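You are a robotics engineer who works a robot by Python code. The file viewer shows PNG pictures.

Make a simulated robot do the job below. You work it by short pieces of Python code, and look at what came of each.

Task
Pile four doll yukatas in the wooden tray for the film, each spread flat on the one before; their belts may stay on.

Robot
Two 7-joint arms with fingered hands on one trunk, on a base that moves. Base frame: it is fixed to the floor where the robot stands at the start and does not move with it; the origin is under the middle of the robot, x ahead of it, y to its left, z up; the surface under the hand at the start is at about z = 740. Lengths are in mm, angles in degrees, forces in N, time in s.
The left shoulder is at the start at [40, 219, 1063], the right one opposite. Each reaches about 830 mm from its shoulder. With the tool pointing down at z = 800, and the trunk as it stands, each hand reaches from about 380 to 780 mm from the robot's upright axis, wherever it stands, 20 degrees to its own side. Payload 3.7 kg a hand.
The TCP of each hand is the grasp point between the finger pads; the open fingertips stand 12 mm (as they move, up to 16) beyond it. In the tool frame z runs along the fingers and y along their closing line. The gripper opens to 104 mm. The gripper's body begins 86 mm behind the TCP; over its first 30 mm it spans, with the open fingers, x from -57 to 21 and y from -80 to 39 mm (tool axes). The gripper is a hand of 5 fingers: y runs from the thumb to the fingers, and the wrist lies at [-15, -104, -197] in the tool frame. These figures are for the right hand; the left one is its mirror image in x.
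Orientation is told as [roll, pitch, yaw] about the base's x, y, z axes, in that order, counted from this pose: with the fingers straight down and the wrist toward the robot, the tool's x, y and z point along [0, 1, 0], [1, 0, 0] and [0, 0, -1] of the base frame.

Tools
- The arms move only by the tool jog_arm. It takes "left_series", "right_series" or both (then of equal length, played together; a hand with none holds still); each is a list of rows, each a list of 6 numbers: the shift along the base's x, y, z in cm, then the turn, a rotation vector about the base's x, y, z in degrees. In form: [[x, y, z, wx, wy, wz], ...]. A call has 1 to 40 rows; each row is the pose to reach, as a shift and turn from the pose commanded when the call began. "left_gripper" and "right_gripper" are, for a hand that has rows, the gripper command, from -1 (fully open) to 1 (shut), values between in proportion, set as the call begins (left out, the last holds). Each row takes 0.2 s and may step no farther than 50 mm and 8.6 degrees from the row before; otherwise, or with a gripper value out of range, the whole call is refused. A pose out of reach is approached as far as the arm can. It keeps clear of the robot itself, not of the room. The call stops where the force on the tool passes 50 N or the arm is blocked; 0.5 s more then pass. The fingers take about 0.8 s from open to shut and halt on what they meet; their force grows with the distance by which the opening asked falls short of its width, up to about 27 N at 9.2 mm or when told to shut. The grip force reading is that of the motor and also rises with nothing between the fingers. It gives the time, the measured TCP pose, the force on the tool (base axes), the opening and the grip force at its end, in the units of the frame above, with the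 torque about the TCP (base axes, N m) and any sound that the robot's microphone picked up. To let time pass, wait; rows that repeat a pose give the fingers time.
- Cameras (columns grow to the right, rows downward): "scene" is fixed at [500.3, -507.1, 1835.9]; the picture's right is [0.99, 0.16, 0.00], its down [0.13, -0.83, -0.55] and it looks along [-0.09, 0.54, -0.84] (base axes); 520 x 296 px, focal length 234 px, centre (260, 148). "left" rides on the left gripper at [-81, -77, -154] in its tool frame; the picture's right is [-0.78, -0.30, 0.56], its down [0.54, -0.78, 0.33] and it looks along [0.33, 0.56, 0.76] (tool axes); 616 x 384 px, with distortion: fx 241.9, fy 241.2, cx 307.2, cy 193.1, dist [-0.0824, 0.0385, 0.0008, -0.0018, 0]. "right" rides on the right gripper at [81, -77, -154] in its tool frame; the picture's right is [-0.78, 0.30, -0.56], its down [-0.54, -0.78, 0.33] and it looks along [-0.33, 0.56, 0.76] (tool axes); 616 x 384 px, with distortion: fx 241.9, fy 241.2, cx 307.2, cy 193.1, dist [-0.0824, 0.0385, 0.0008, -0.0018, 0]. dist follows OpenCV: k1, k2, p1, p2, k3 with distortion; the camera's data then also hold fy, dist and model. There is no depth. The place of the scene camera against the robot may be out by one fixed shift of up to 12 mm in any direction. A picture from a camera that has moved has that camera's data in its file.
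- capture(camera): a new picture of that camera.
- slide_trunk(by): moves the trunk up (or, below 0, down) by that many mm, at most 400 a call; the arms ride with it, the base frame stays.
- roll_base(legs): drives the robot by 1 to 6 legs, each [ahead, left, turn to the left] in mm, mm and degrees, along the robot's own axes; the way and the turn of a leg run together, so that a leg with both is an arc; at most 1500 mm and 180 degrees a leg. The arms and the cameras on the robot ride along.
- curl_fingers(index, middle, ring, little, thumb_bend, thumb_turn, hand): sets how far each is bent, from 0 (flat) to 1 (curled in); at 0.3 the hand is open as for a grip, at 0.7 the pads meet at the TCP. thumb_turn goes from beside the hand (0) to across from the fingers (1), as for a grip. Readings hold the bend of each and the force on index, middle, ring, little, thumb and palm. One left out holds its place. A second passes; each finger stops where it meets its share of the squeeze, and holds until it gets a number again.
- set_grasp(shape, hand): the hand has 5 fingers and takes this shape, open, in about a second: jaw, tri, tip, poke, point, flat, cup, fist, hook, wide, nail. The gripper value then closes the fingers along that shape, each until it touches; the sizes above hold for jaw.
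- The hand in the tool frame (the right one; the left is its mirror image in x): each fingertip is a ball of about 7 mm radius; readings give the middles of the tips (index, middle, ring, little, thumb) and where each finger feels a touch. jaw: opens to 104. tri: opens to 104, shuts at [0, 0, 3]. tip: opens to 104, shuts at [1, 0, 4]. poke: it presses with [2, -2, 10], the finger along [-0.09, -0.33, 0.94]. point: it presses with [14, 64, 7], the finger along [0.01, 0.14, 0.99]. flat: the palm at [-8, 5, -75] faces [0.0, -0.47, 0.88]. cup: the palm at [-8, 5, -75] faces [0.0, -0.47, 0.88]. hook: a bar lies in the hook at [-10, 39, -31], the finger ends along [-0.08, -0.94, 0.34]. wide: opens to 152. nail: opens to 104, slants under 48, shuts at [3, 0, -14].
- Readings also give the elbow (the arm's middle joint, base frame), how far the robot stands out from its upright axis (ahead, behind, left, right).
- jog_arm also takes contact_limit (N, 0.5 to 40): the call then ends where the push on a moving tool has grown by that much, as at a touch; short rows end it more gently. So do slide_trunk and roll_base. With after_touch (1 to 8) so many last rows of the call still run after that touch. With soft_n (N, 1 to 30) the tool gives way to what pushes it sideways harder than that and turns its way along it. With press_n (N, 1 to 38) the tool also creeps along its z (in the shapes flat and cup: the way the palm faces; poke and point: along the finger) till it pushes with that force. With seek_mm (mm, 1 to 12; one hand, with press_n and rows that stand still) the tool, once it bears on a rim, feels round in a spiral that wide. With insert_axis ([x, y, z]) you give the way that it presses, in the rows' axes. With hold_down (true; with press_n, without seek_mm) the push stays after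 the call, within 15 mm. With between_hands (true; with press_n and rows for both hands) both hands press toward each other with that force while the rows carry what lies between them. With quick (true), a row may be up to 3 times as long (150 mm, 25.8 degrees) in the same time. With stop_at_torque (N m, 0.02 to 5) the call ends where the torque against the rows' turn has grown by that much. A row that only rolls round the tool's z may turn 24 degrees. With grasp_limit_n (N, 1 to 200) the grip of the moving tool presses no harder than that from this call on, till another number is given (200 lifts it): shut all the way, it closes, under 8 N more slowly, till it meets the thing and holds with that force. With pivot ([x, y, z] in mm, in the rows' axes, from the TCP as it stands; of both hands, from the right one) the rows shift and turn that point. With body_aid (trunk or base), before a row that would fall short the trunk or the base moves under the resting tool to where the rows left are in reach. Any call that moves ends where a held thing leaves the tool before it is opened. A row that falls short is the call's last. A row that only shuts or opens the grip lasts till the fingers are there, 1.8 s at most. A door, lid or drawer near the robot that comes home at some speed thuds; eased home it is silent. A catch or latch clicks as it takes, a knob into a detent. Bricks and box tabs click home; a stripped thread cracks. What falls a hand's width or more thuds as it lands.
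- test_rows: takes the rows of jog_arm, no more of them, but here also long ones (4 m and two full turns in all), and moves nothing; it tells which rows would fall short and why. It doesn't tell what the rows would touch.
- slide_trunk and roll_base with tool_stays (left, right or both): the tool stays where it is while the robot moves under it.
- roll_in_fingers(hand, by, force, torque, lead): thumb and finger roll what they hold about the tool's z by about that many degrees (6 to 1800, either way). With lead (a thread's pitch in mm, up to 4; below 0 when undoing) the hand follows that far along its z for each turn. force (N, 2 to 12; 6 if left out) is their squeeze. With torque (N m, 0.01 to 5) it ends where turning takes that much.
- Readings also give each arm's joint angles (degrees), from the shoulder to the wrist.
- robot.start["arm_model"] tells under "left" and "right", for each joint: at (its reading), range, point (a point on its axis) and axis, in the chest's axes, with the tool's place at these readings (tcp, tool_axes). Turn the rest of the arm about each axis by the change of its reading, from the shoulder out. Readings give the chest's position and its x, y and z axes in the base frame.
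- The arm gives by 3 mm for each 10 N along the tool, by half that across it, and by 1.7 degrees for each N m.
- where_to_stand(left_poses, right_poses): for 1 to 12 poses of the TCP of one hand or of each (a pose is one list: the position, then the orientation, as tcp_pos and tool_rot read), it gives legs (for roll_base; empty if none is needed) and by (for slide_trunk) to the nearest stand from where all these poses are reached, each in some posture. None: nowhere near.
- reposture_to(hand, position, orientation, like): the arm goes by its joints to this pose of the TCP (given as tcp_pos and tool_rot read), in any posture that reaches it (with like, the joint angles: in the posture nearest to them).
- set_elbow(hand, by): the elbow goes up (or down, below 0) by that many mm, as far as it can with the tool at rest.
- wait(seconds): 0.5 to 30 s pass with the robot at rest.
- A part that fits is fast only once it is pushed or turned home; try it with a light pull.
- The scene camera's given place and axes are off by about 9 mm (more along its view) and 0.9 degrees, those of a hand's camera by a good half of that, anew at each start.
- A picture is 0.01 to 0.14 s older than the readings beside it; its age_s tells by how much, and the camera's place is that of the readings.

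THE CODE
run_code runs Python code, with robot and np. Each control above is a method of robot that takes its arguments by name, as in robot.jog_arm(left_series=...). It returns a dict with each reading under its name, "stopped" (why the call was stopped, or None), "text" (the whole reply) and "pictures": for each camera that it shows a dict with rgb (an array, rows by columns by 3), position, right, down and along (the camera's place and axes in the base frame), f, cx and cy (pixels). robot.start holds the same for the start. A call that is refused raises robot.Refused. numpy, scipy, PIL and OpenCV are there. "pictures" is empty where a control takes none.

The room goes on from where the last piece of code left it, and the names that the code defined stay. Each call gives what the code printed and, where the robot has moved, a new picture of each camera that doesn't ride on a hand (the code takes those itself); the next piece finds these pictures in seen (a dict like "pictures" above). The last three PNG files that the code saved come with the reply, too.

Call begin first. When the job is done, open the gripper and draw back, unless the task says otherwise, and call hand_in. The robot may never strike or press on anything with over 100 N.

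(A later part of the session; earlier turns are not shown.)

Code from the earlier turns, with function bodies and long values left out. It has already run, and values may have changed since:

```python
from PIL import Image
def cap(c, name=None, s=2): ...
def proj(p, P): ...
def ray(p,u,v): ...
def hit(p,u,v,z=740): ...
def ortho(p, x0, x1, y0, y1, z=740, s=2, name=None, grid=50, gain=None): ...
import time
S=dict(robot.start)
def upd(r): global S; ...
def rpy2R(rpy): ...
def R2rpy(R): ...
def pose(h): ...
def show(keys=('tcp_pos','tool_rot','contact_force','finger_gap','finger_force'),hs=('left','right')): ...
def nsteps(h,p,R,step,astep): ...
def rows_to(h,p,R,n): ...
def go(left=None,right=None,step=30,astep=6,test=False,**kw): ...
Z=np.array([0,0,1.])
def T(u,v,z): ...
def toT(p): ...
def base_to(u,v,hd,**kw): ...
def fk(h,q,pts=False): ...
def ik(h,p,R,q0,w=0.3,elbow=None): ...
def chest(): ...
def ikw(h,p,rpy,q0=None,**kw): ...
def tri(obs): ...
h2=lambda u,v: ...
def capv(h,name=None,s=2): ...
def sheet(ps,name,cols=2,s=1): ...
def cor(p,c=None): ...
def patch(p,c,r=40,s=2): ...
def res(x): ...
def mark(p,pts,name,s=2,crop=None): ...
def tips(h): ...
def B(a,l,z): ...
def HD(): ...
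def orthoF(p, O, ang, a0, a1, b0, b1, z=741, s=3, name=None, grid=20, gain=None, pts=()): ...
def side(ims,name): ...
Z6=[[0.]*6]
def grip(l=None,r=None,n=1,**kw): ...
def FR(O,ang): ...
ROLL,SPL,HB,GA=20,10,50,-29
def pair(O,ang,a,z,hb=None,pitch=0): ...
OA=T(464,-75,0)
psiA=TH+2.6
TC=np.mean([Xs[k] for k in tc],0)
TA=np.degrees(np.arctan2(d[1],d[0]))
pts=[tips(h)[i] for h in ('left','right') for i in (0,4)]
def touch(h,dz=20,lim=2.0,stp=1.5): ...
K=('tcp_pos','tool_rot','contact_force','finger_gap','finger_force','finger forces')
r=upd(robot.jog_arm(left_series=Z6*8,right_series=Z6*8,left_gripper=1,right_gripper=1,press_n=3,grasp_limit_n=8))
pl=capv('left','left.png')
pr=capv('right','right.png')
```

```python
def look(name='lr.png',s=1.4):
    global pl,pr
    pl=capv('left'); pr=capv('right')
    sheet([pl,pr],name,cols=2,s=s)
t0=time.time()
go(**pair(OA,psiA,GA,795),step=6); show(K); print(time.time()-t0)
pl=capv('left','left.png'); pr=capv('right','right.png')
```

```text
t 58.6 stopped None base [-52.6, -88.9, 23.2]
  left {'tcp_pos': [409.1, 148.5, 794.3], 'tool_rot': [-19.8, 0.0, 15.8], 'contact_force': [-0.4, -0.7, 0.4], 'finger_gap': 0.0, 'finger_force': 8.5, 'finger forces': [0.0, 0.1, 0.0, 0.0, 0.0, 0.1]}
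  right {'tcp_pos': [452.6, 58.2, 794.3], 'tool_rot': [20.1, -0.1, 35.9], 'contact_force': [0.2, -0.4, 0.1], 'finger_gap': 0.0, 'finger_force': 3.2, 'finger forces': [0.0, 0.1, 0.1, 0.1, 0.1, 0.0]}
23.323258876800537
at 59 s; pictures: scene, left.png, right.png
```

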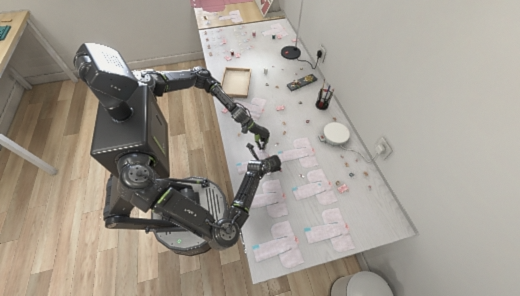

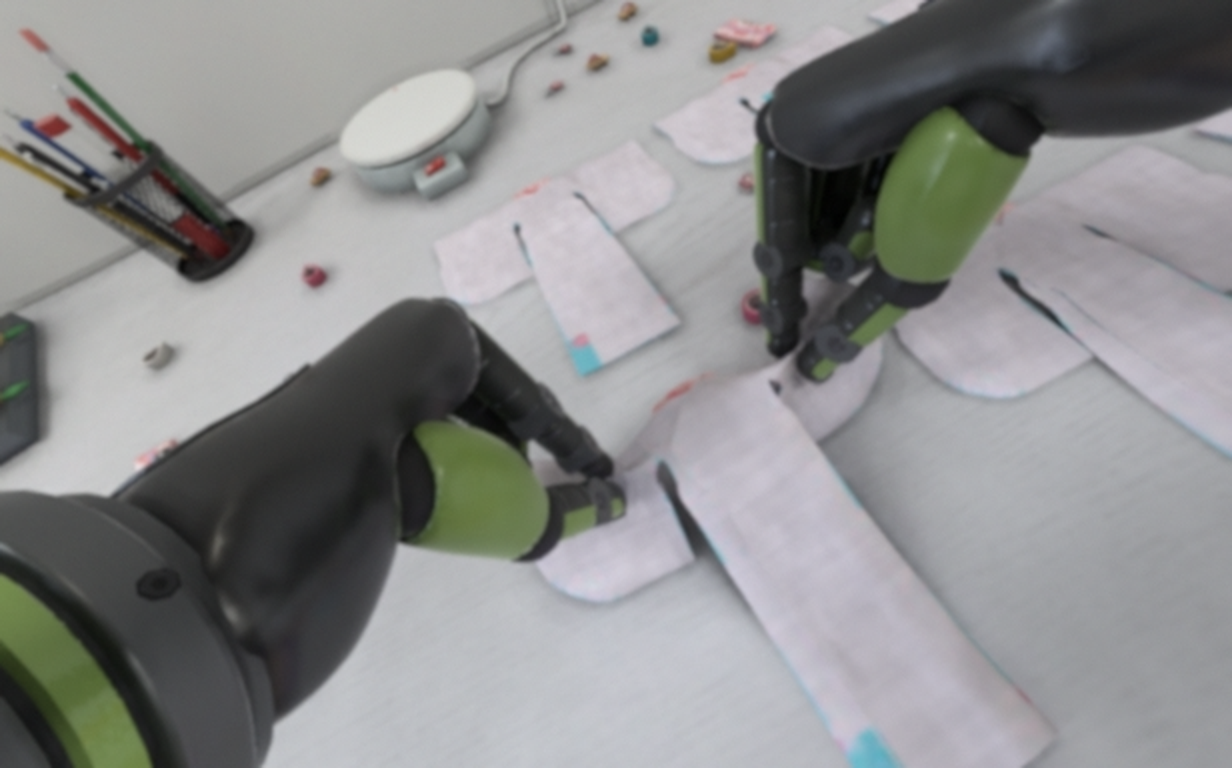

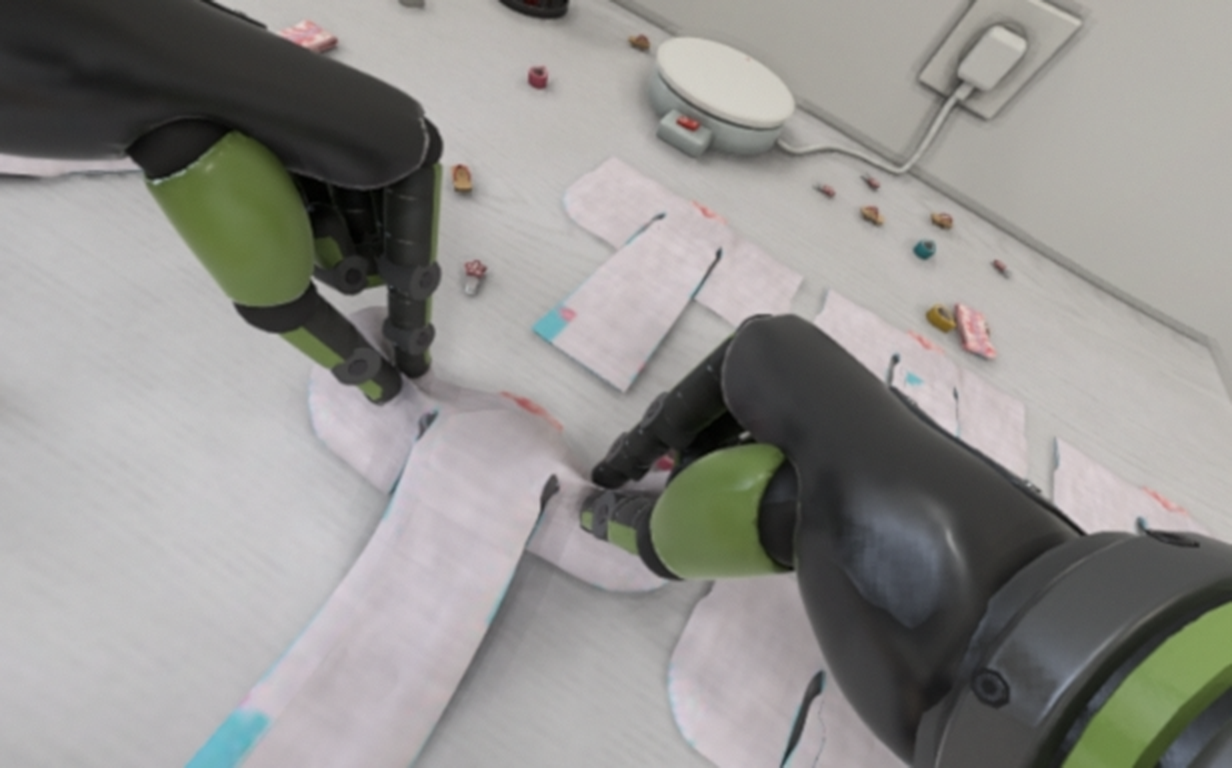

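```python
t0=time.time()
go(**pair(OA,psiA,GA-60,975),step=15); show(K); print(time.time()-t0)
pl=capv('left','left.png'); pr=capv('right','right.png')
def scene_crop(P,name='sc.png',r=45,s=10):
    p=capv('scene'); u,v=proj(p,np.array(P,float)); u,v=int(u),int(v)
    Image.fromarray(p['rgb']).crop((u-r,v-r,u+r,v+r)).resize((2*r*s,2*r*s),Image.BICUBIC).save(name); return p
ps=scene_crop((pose('left')[0]+pose('right')[0])/2-Z*70)
```

```text
t 66.4 stopped None base [-52.6, -88.9, 23.2]
  left {'tcp_pos': [351.9, 120.6, 976.2], 'tool_rot': [-20.0, -0.1, 16.3], 'contact_force': [0.4, -0.8, 0.6], 'finger_gap': 0.0, 'finger_force': 8.1, 'finger forces': [0.0, 0.0, 0.0, 0.0, 0.0, 0.0]}
  right {'tcp_pos': [397.2, 31.7, 976.8], 'tool_rot': [19.7, 0.2, 36.3], 'contact_force': [0.1, 0.2, -1.1], 'finger_gap': 0.0, 'finger_force': 4.0, 'finger forces': [0.0, 0.0, 0.0, 0.1, 0.0, 0.0]}
118.35624575614929
at 68 s; pictures: scene, left.png, right.png, sc.png
```

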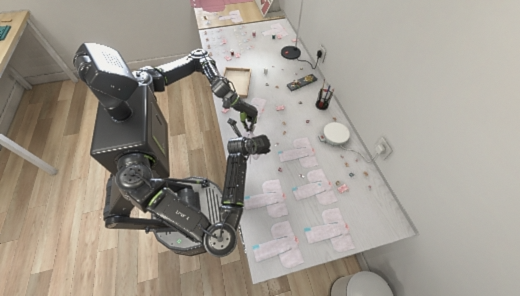

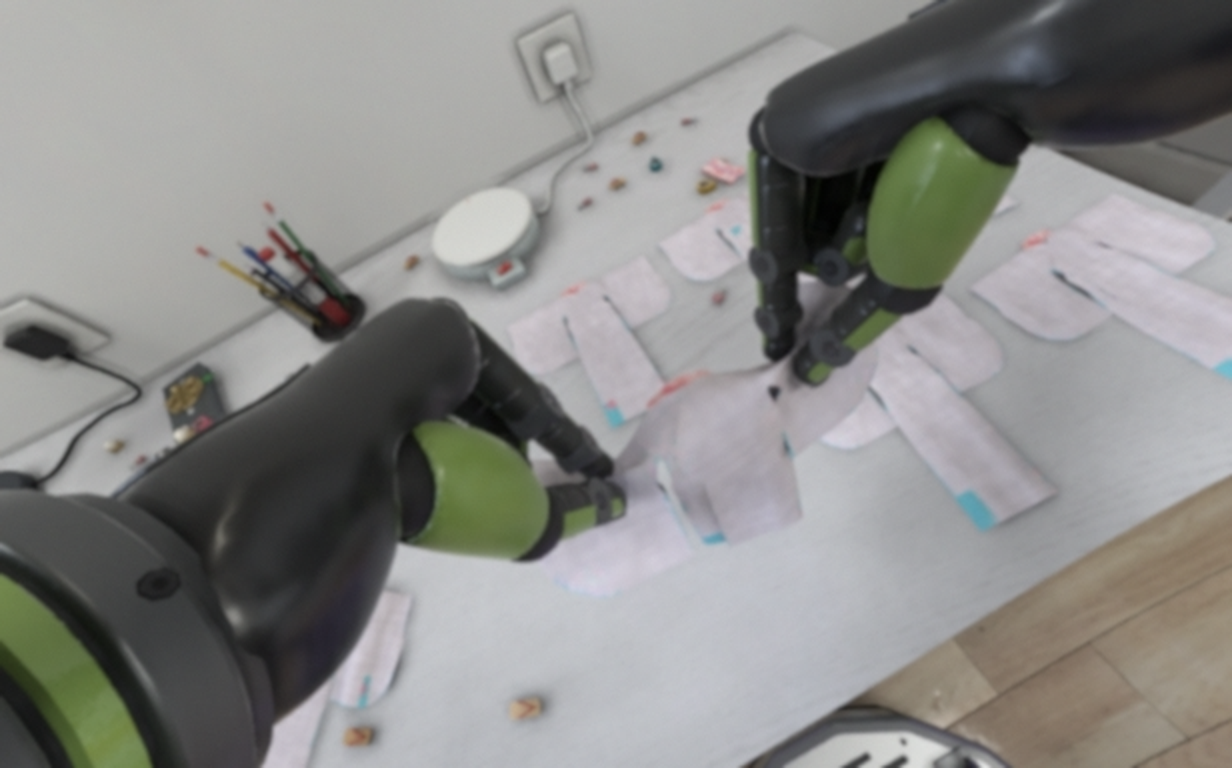

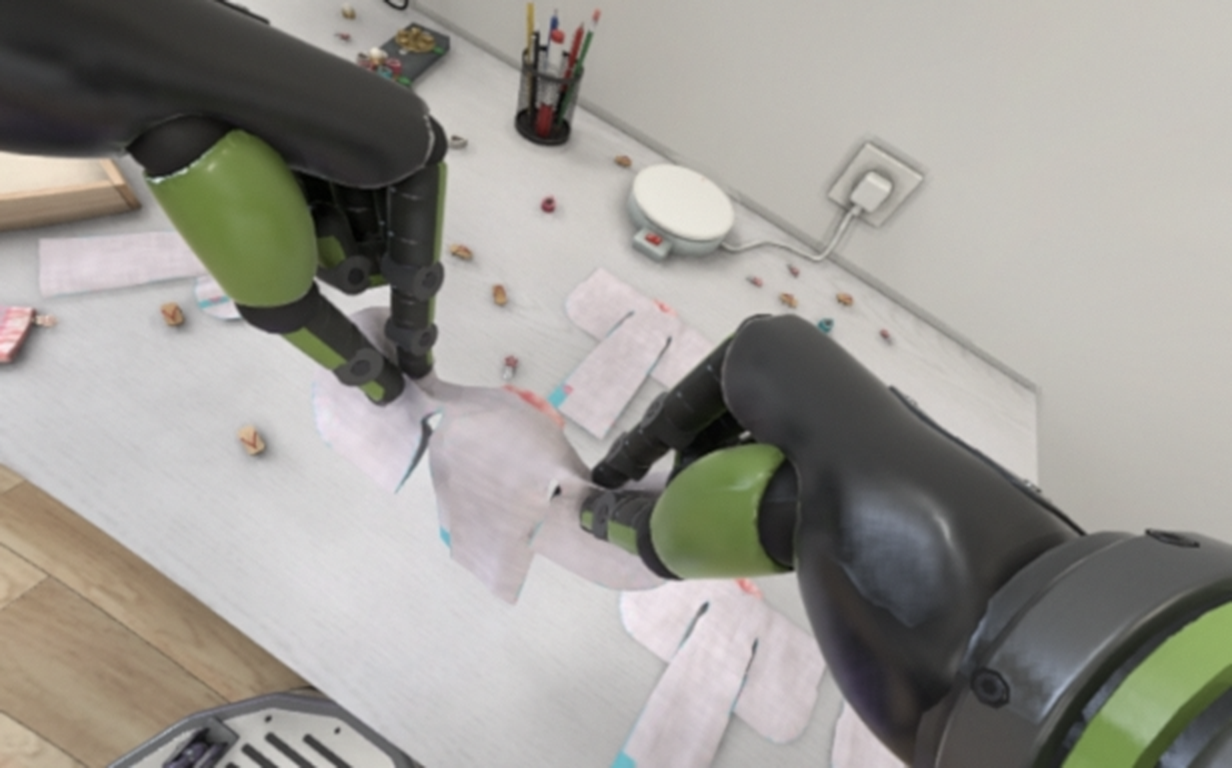

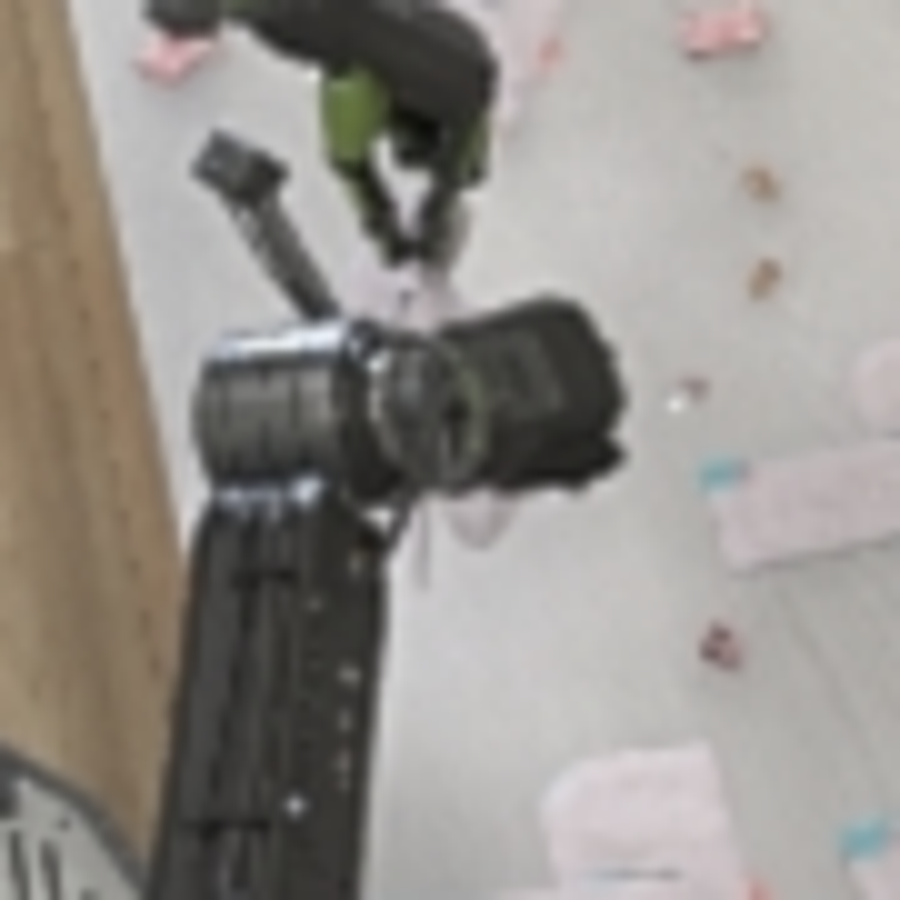

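```python
def mid():
    a,b=pose('left')[0],pose('right')[0]; d=a-b
    return (a+b)/2, np.degrees(np.arctan2(d[1],d[0]))-90, np.linalg.norm(d)
def inF(P,O,ang):
    A=np.array([np.cos(np.radians(ang)),np.sin(np.radians(ang))]); d=np.array(P[:2])-np.array(O[:2])
    return np.array([d@A,d@np.array([-A[1],A[0]]),P[2]]).round(1)
def st(a,b): return tri([(cor(pl),*h2(*a)),(cor(pr),*h2(*b))])
m,ang,sep=mid(); print(m,ang,sep)
for nm,a,b in [('hemL',(705,545),(446,548)),('hemR',(802,519),(515,604)),('slvL in',(692,551),(396,493)),('collar',(677,385),(533,403))]:
    X,e=st(a,b); print(nm,inF(X-np.array([0,0,m[2]]),m,ang),e)
t0=time.time()
base_to(15,225,74); show(K); print(time.time()-t0)
m,ang,sep=mid(); print(inF(m,TC,TA),ang,sep)
look()
```

```text
[374.55  76.15 976.5 ] 27.001630917438845 99.7780536991978
hemL [ -17.6   19.6 -172.2] [7.0, 7.0]
hemR [ -32.5  -41.6 -164.7] [0.7, 0.7]
slvL in [-33.9  33.9 -57.7] [0.8, 0.8]
collar [ 21.    0.1 -14.5] [0.6, 0.6]
base uv [ 17.2 214.6] 73.7 None
t 76.4 stopped None base [-69.8, 203.7, 73.7]
  left {'tcp_pos': [23.9, 649.9, 974.7], 'tool_rot': [-20.0, -0.2, 66.5], 'contact_force': [0.2, 0.4, 0.3], 'finger_gap': 0.0, 'finger_force': 7.8, 'finger forces': [0.0, 0.0, 0.1, 0.0, 0.0, 0.0]}
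  right {'tcp_pos': [122.7, 625.9, 975.0], 'tool_rot': [19.9, 0.0, 86.5], 'contact_force': [0.6, 0.0, -0.9], 'finger_gap': 0.0, 'finger_force': 4.0, 'finger forces': [0.0, 0.0, 0.0, 0.0, 0.0, 0.1]}
75.37026262283325
[-10.7  73.9 974.8] 76.346451658282 101.67364456927864
at 77 s; pictures: scene, lr.png
```

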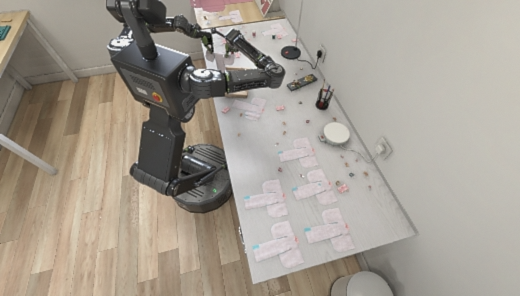

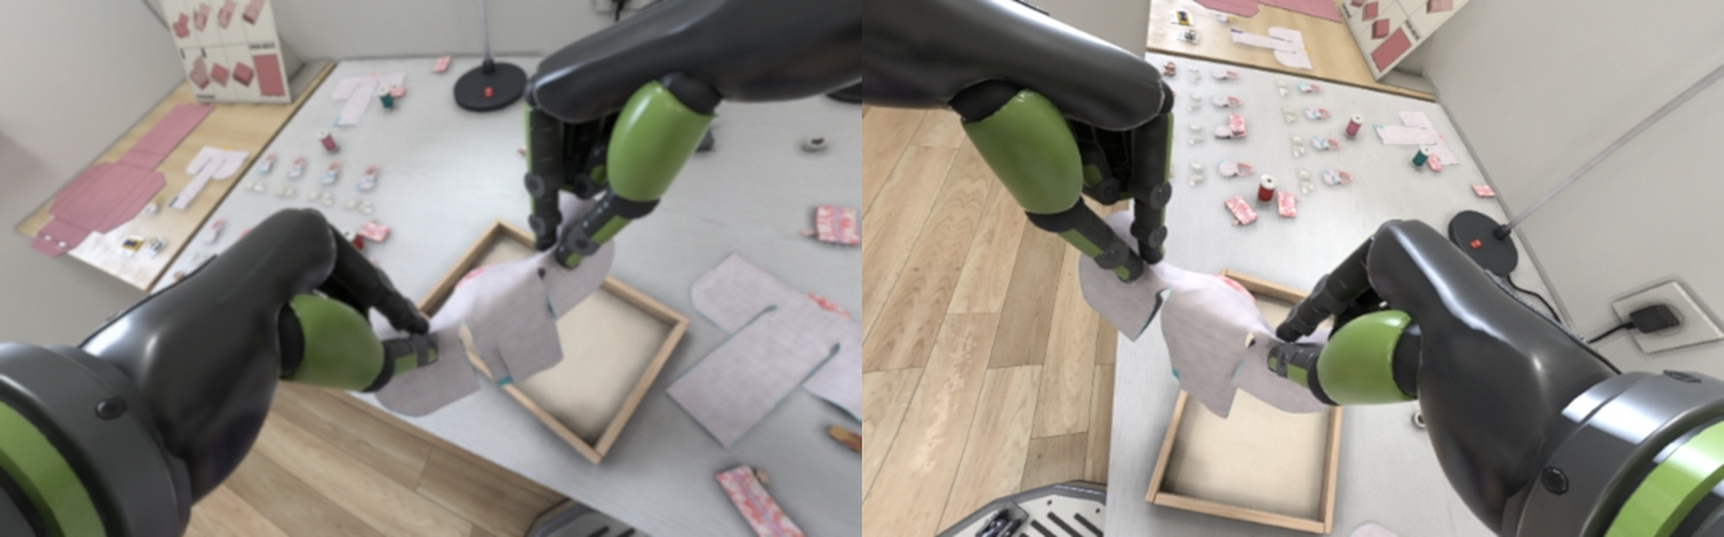

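```python
def mv(O,ang,a,z,b=0,step=15,astep=3,hb=None,**kw):
    return go(**pair(FR(O,ang)(0,b,0),ang,a,z,hb=hb),step=step,astep=astep,**kw)
mv(TC,TA,-75,940,test=True)
t0=time.time()
mv(TC,TA,-75,940); show(); print(time.time()-t0)
m,ang,sep=mid(); print(inF(m,TC,TA),ang,sep,S['left_joint angles'],S['right_joint angles'])
pl=capv('left','left.png'); pr=capv('right','right.png')
```

```text
every row is in reach
left fingertips at the last pose, as now bent (base frame): [[107.0, 579.0, 937.0], [75.0, 576.0, 993.0], [57.0, 576.0, 993.0], [44.0, 575.0, 994.0], [104.0, 565.0, 937.0]]
right fingertips at the last pose, as now bent (base frame): [[197.0, 590.0, 936.0], [228.0, 589.0, 989.0], [247.0, 592.0, 990.0], [259.0, 593.0, 991.0], [203.0, 576.0, 936.0]]
t 79.3 stopped None base [-69.8, 203.7, 73.7]
  left {'tcp_pos': [104.3, 574.6, 940.8], 'tool_rot': [-19.9, 0.1, 84.9], 'contact_force': [-0.4, 0.4, 0.4], 'finger_gap': 0.0, 'finger_force': 7.9}
  right {'tcp_pos': [202.8, 585.3, 939.7], 'tool_rot': [20.0, 0.0, 104.7], 'contact_force': [-0.2, 0.0, -0.5], 'finger_gap': 0.0, 'finger_force': 3.4}
9.417946577072144
[-75.2  -1.2 940.2] -263.8003014131363 99.08556908046701 [72.8, 14.2, -81.0, 121.9, 35.7, -100.6, 114.1] [70.5, 63.2, -72.3, 115.8, 85.9, -52.7, 25.5]
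at 80 s; pictures: scene, left.png, right.png
```

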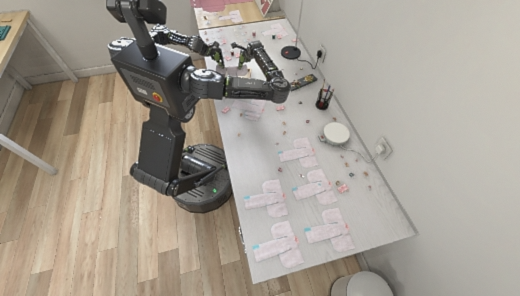

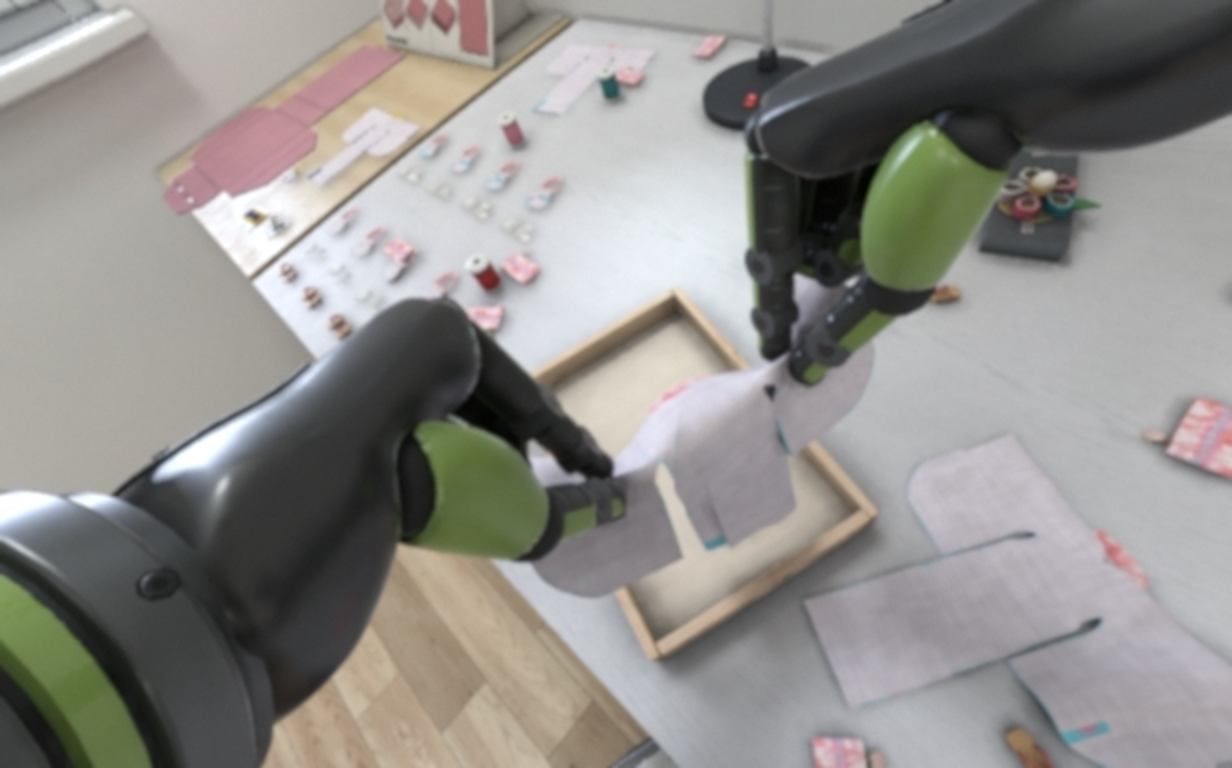

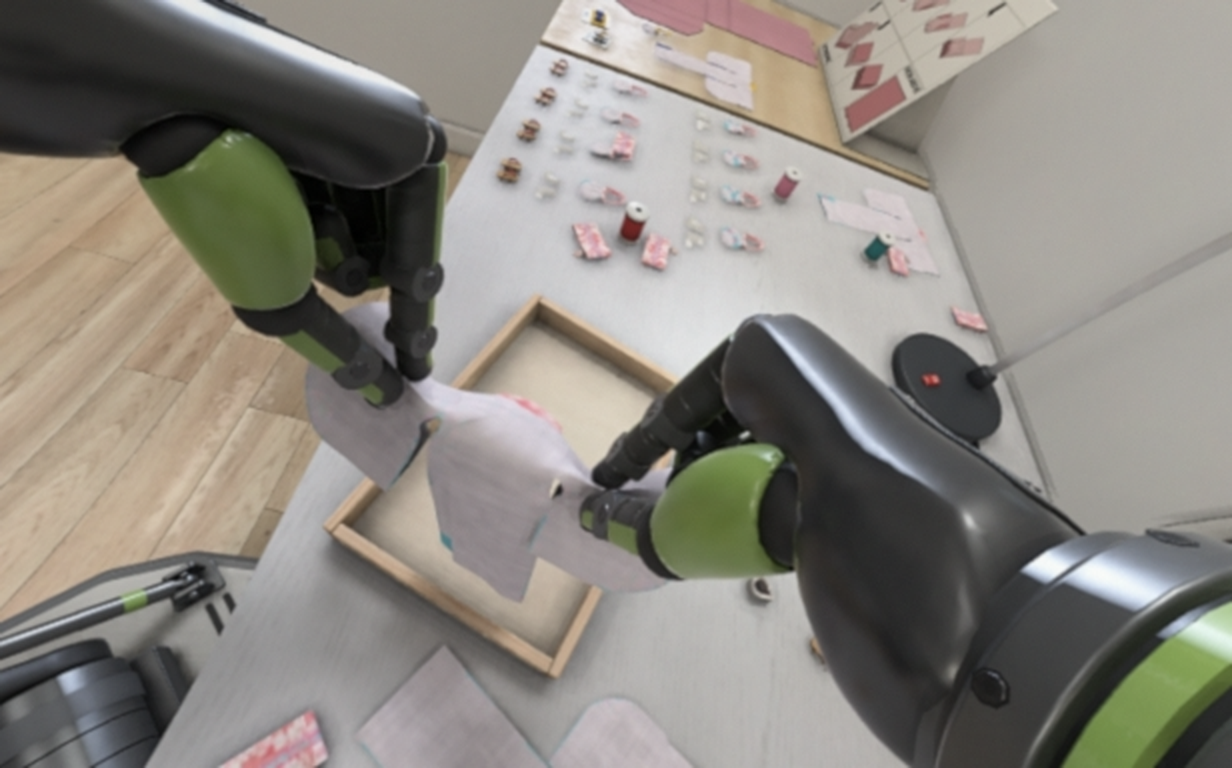

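```python
for nm,a,b in [('hemL',(706,548),(452,553)),('hemL2',(729,548),(455,560)),('hemR',(795,509),(521,601)),('nr',(654,660),(323,527)),('fr',(878,514),(555,678)),('slvLin',(683,557),(387,490))]:
    X,e=st(a,b); print(nm,inF(X,TC,TA),e)
for p,nm,uv in ((pl,'nr',(654,660)),(pl,'fr',(878,514)),(pl,'fl',(676,288)),(pr,'nr',(323,527)),(pr,'fr',(555,678)),(pr,'nl',(538,294))):
    print(p['hand'],nm,inF(hit(cor(p),*h2(*uv),765.7),TC,TA))
```

```text
hemL [-85.2  19.8 717.6] [6.0, 6.0]
hemL2 [-97.1   8.8 752.6] [1.7, 1.7]
hemR [-98.8 -45.3 758.4] [0.2, 0.2]
nr [-129.3   93.3  755.7] [2.0, 2.0]
fr [-129.2  -91.1  752.9] [2.0, 2.0]
slvLin [-107.4   40.1  870.9] [1.6, 1.6]
left nr [-132.1   91.5  765.7]
left fr [-132.4  -86.7  765.7]
left fl [125.5 -86.  765.7]
right nr [-127.9   90.   765.7]
right fr [-128.   -89.   765.7]
right nl [130.5  89.  765.7]
at 80 s; pictures: none, as the robot has not moved
```

```python
def path(O,ang,wps,b=0,step=8,hb=None,**kw):
    # waypoints (a,z[,b]) for the pair, as one call
    F=FR(O,ang); rows={'left':[],'right':[]}
    cur=inF(mid()[0],O,ang); prev=np.array([cur[0],cur[2],cur[1]]); pts=[]
    for w in wps:
        w=np.array(list(w)+[b]*(3-len(w)),float); n=max(1,int(np.ceil(np.linalg.norm(w-prev)/step)))
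        pts+=[prev+(w-prev)*i/n for i in range(1,n+1)]; prev=w
    for a,z,bb in pts:
        for h,(p,o) in pair(F(0,bb,0),ang,a,z,hb=hb).items():
            rows[h]+=rows_to(h,p,rpy2R(o),1)
    r=upd(robot.jog_arm(left_series=rows['left'],right_series=rows['right'],**kw))
    print('mid',inF(mid()[0],O,ang),round(mid()[2],1),r['stopped'],S['left_contact_force'],S['right_contact_force'])
    return r
t0=time.time()
path(TC,TA,[(-79,918,3),(-62,897,3),(-40,872,2),(-20,848,0)]); print(time.time()-t0)
pl=capv('left','left.png'); pr=capv('right','right.png')
```

```text
mid [-2.010e+01  1.000e-01  8.485e+02] 100.8 None [0.0, -0.2, -0.5] [0.8, -0.6, 0.7]
19.839309692382812
at 84 s; pictures: scene, left.png, right.png
```

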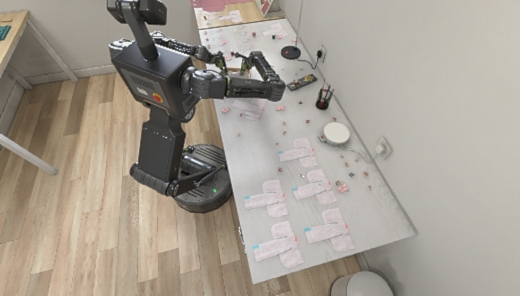

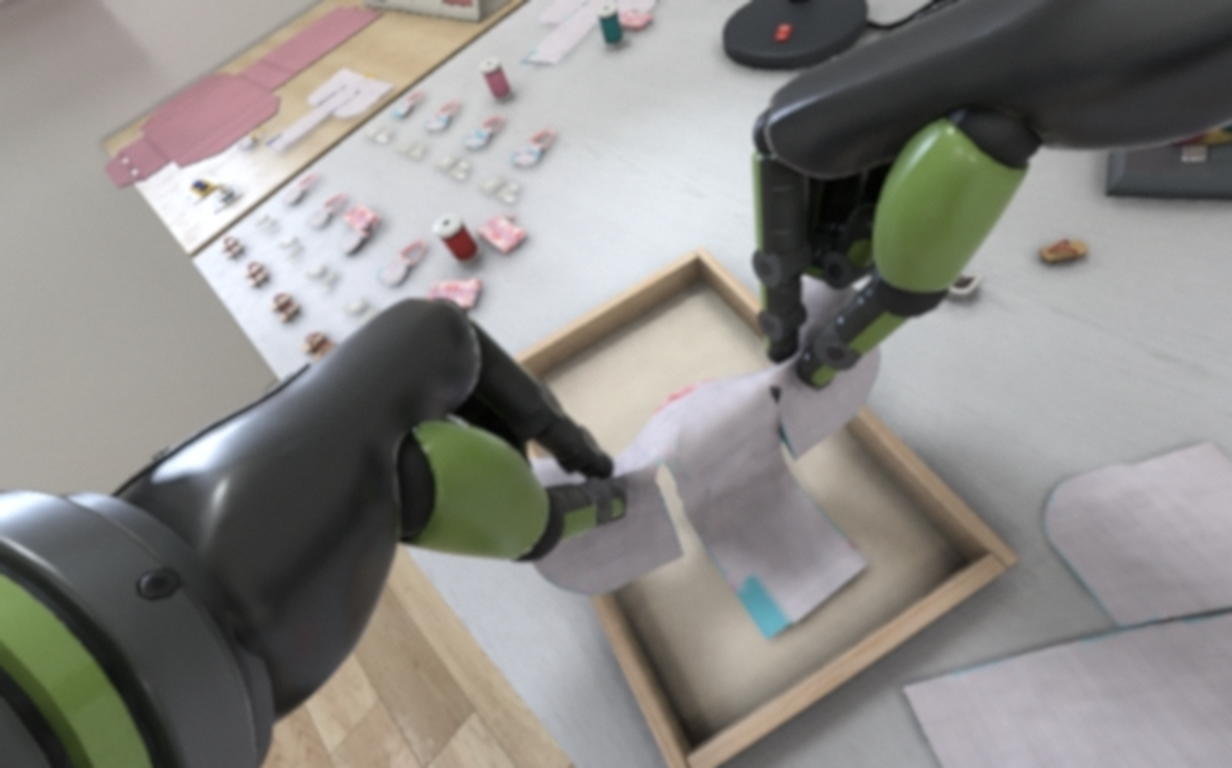

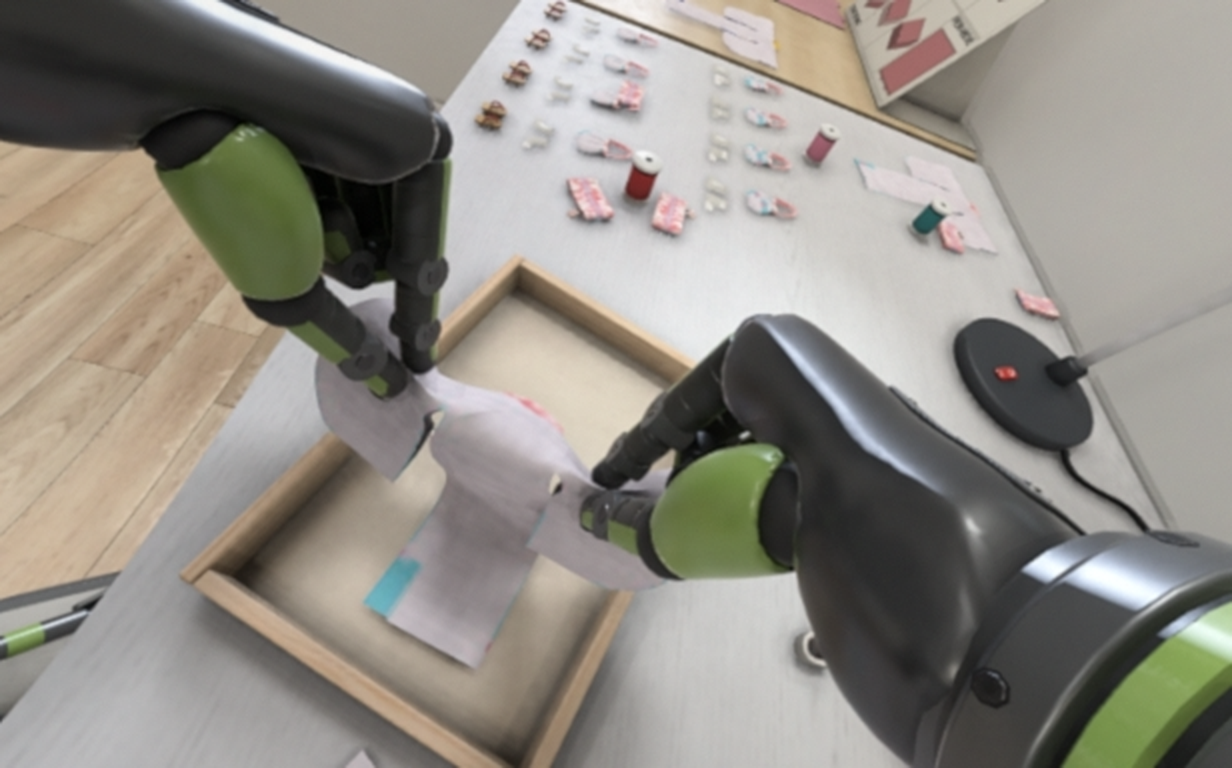

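```python
np.set_printoptions(suppress=True)
for nm,a,b in [('hemL',(769,639),(364,603)),('hemR',(866,565),(476,667))]:
    X,e=st(a,b); print(nm,inF(X,TC,TA),e)
path(TC,TA,[(0,822,0),(18,798,0),(32,780,0)],step=6)
pl=capv('left','left.png'); pr=capv('right','right.png')
```

```text
hemL [-100.4   24.9  736.3] [1.7, 1.7]
hemR [-96.6 -41.1 732.1] [1.9, 1.9]
mid [ 31.9  -0.2 779.3] 99.2 None [0.1, -0.1, 0.6] [0.3, -0.2, 0.9]
at 87 s; pictures: scene, left.png, right.png
```

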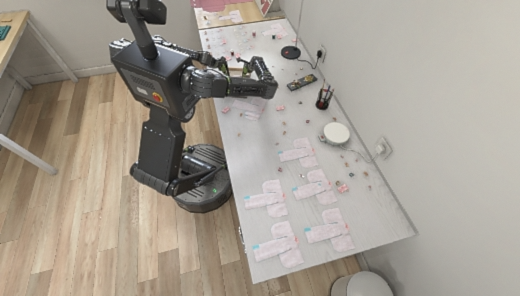

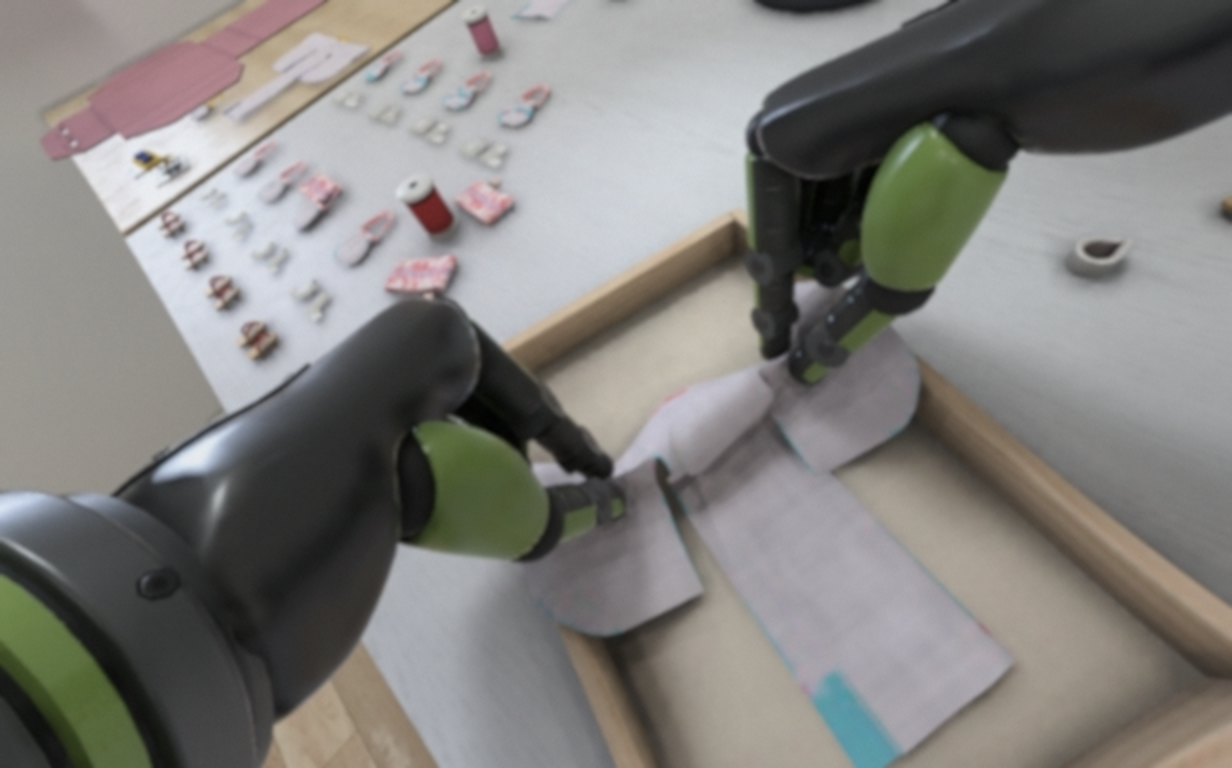

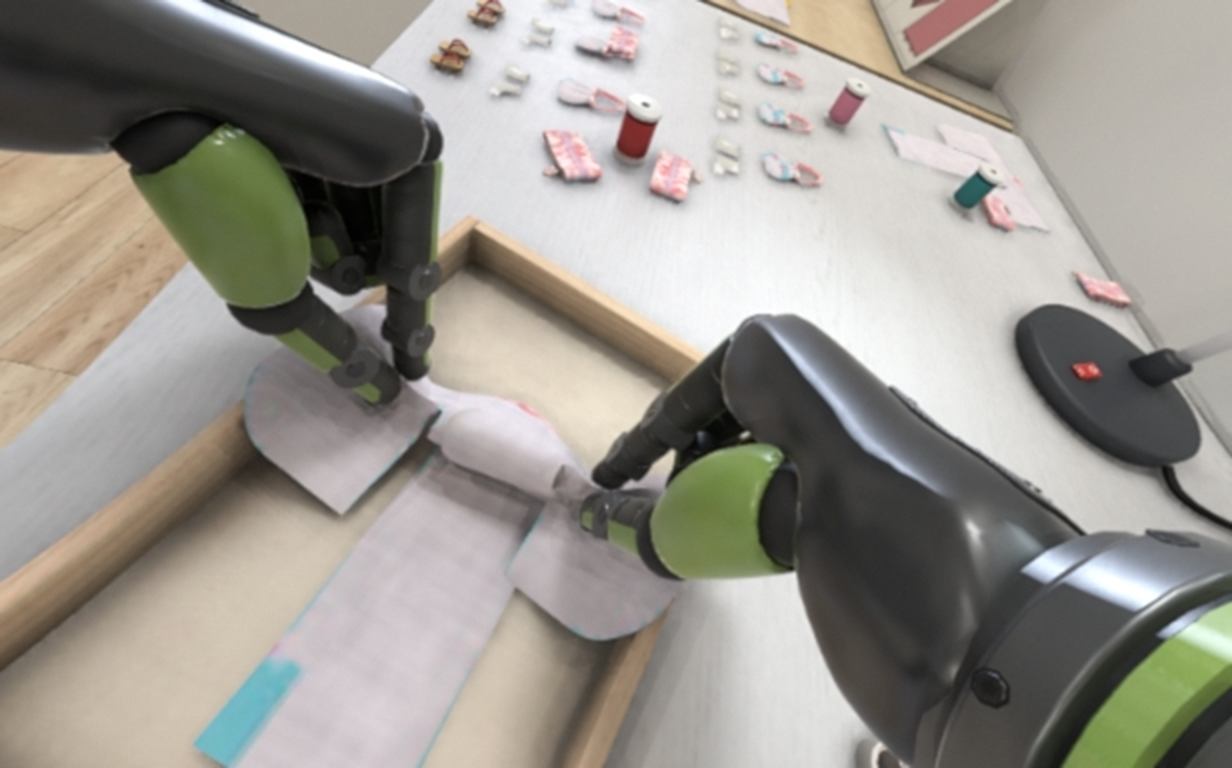

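```python
path(TC,TA,[(48,778,0),(60,772,0)],step=5)
pl=capv('left','left.png'); pr=capv('right','right.png')
def tview(name='o.png',z=746,ps=None,s=2.8,pts=()):
    side([orthoF(p,TC,TA,-140,140,-125,125,z=z,s=s,pts=pts) for p in (ps or (pl,pr))],name)
tview()
```

```text
mid [ 59.4   0.8 772.2] 101.8 None [0.5, 0.4, 0.1] [0.4, 0.3, 0.1]
at 89 s; pictures: scene, left.png, right.png, o.png
```

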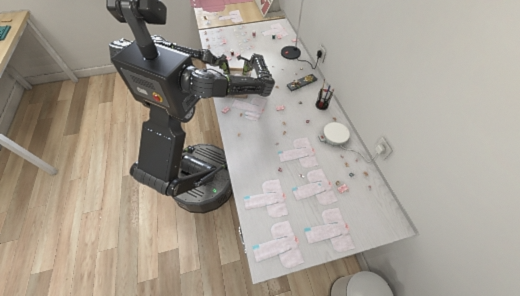

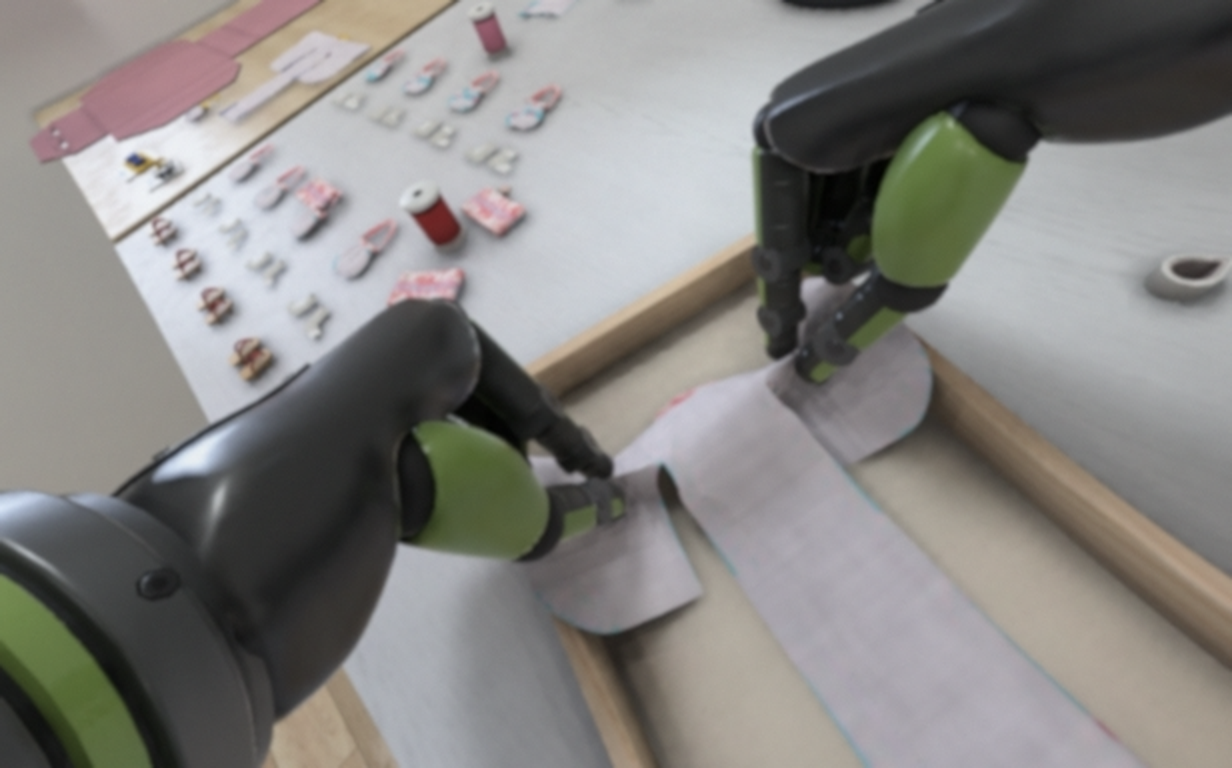

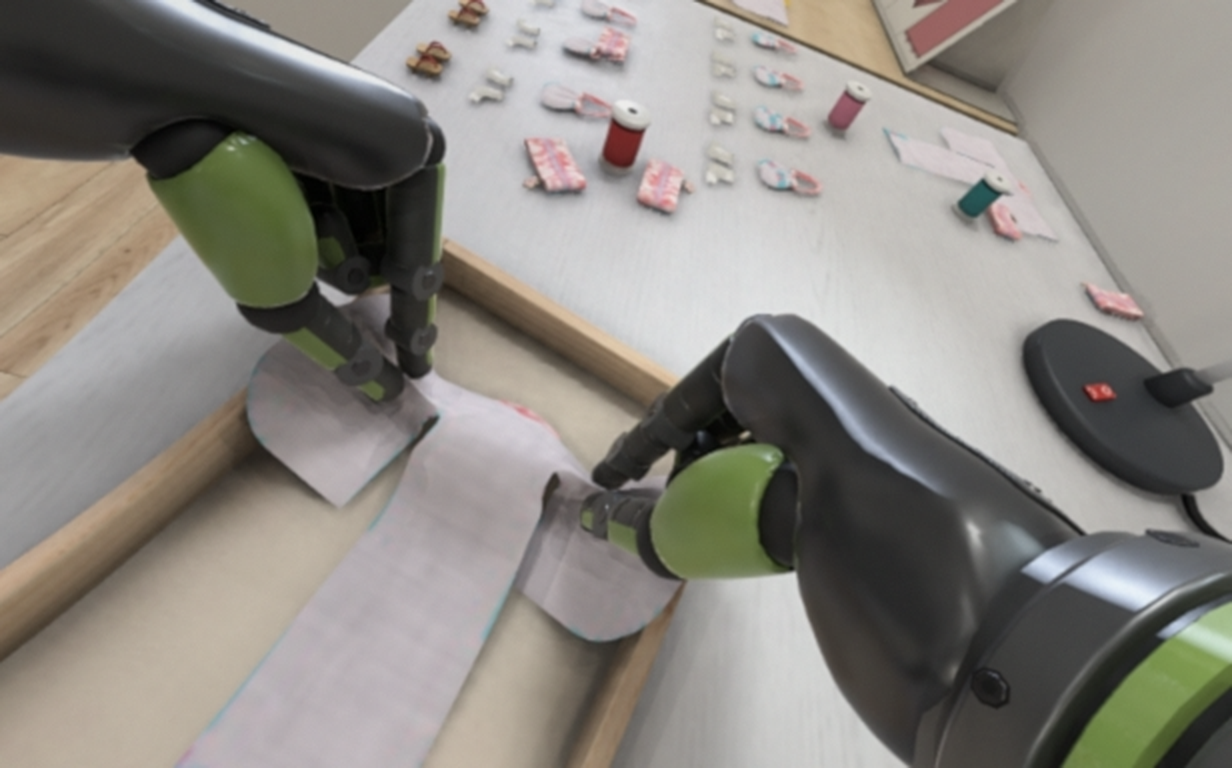

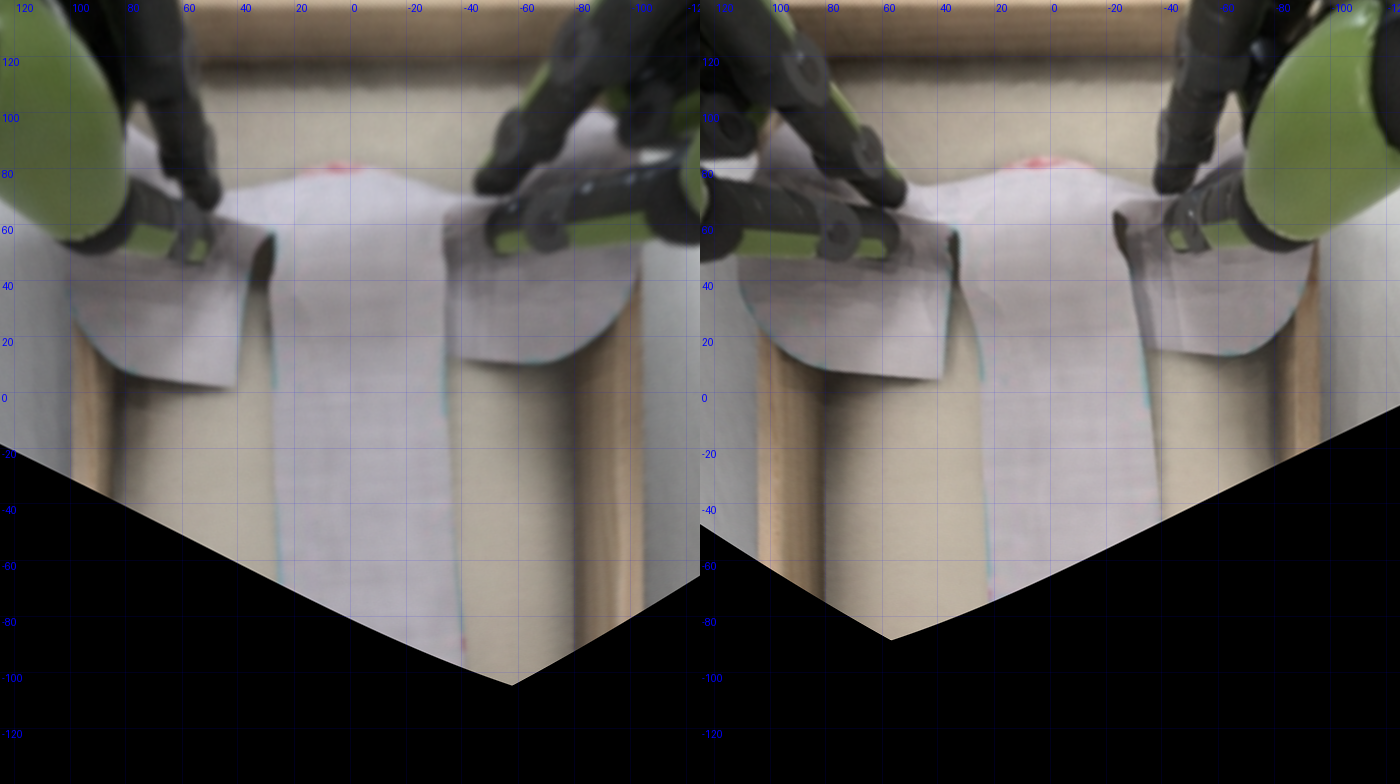

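```python
path(TC,TA,[(65,763,-2)],step=4)
touch('left',dz=12,lim=1.5,stp=1); touch('right',dz=12,lim=1.5,stp=1)
print(inF(mid()[0],TC,TA))
look(); tview()
```

```text
mid [ 65.7  -2.  763. ] 98.7 None [0.7, -0.2, -0.4] [0.0, 0.2, -0.6]
left stopped in row 9 (left hand): the force on the tool changed by as much as was asked; the commanded pose now lies on the row's line, as far along as the tool got [92.6, 716.9, 757.5] [0.2, -0.4, 1.0] [0.0, 0.0, 0.0, 0.0, 0.1, 0.0] tipz [754.  754.6]
right stopped in row 6 (right hand): the force on the tool changed by as much as was asked; the commanded pose now lies on the row's line, as far along as the tool got [191.0, 723.4, 758.1] [-0.9, 0.7, 1.6] [0.0, 0.0, 0.1, 0.1, 0.1, 0.1] tipz [754.7 754.1]
[ 65.6  -1.2 757.8]
at 94 s; pictures: scene, lr.png, o.png
```

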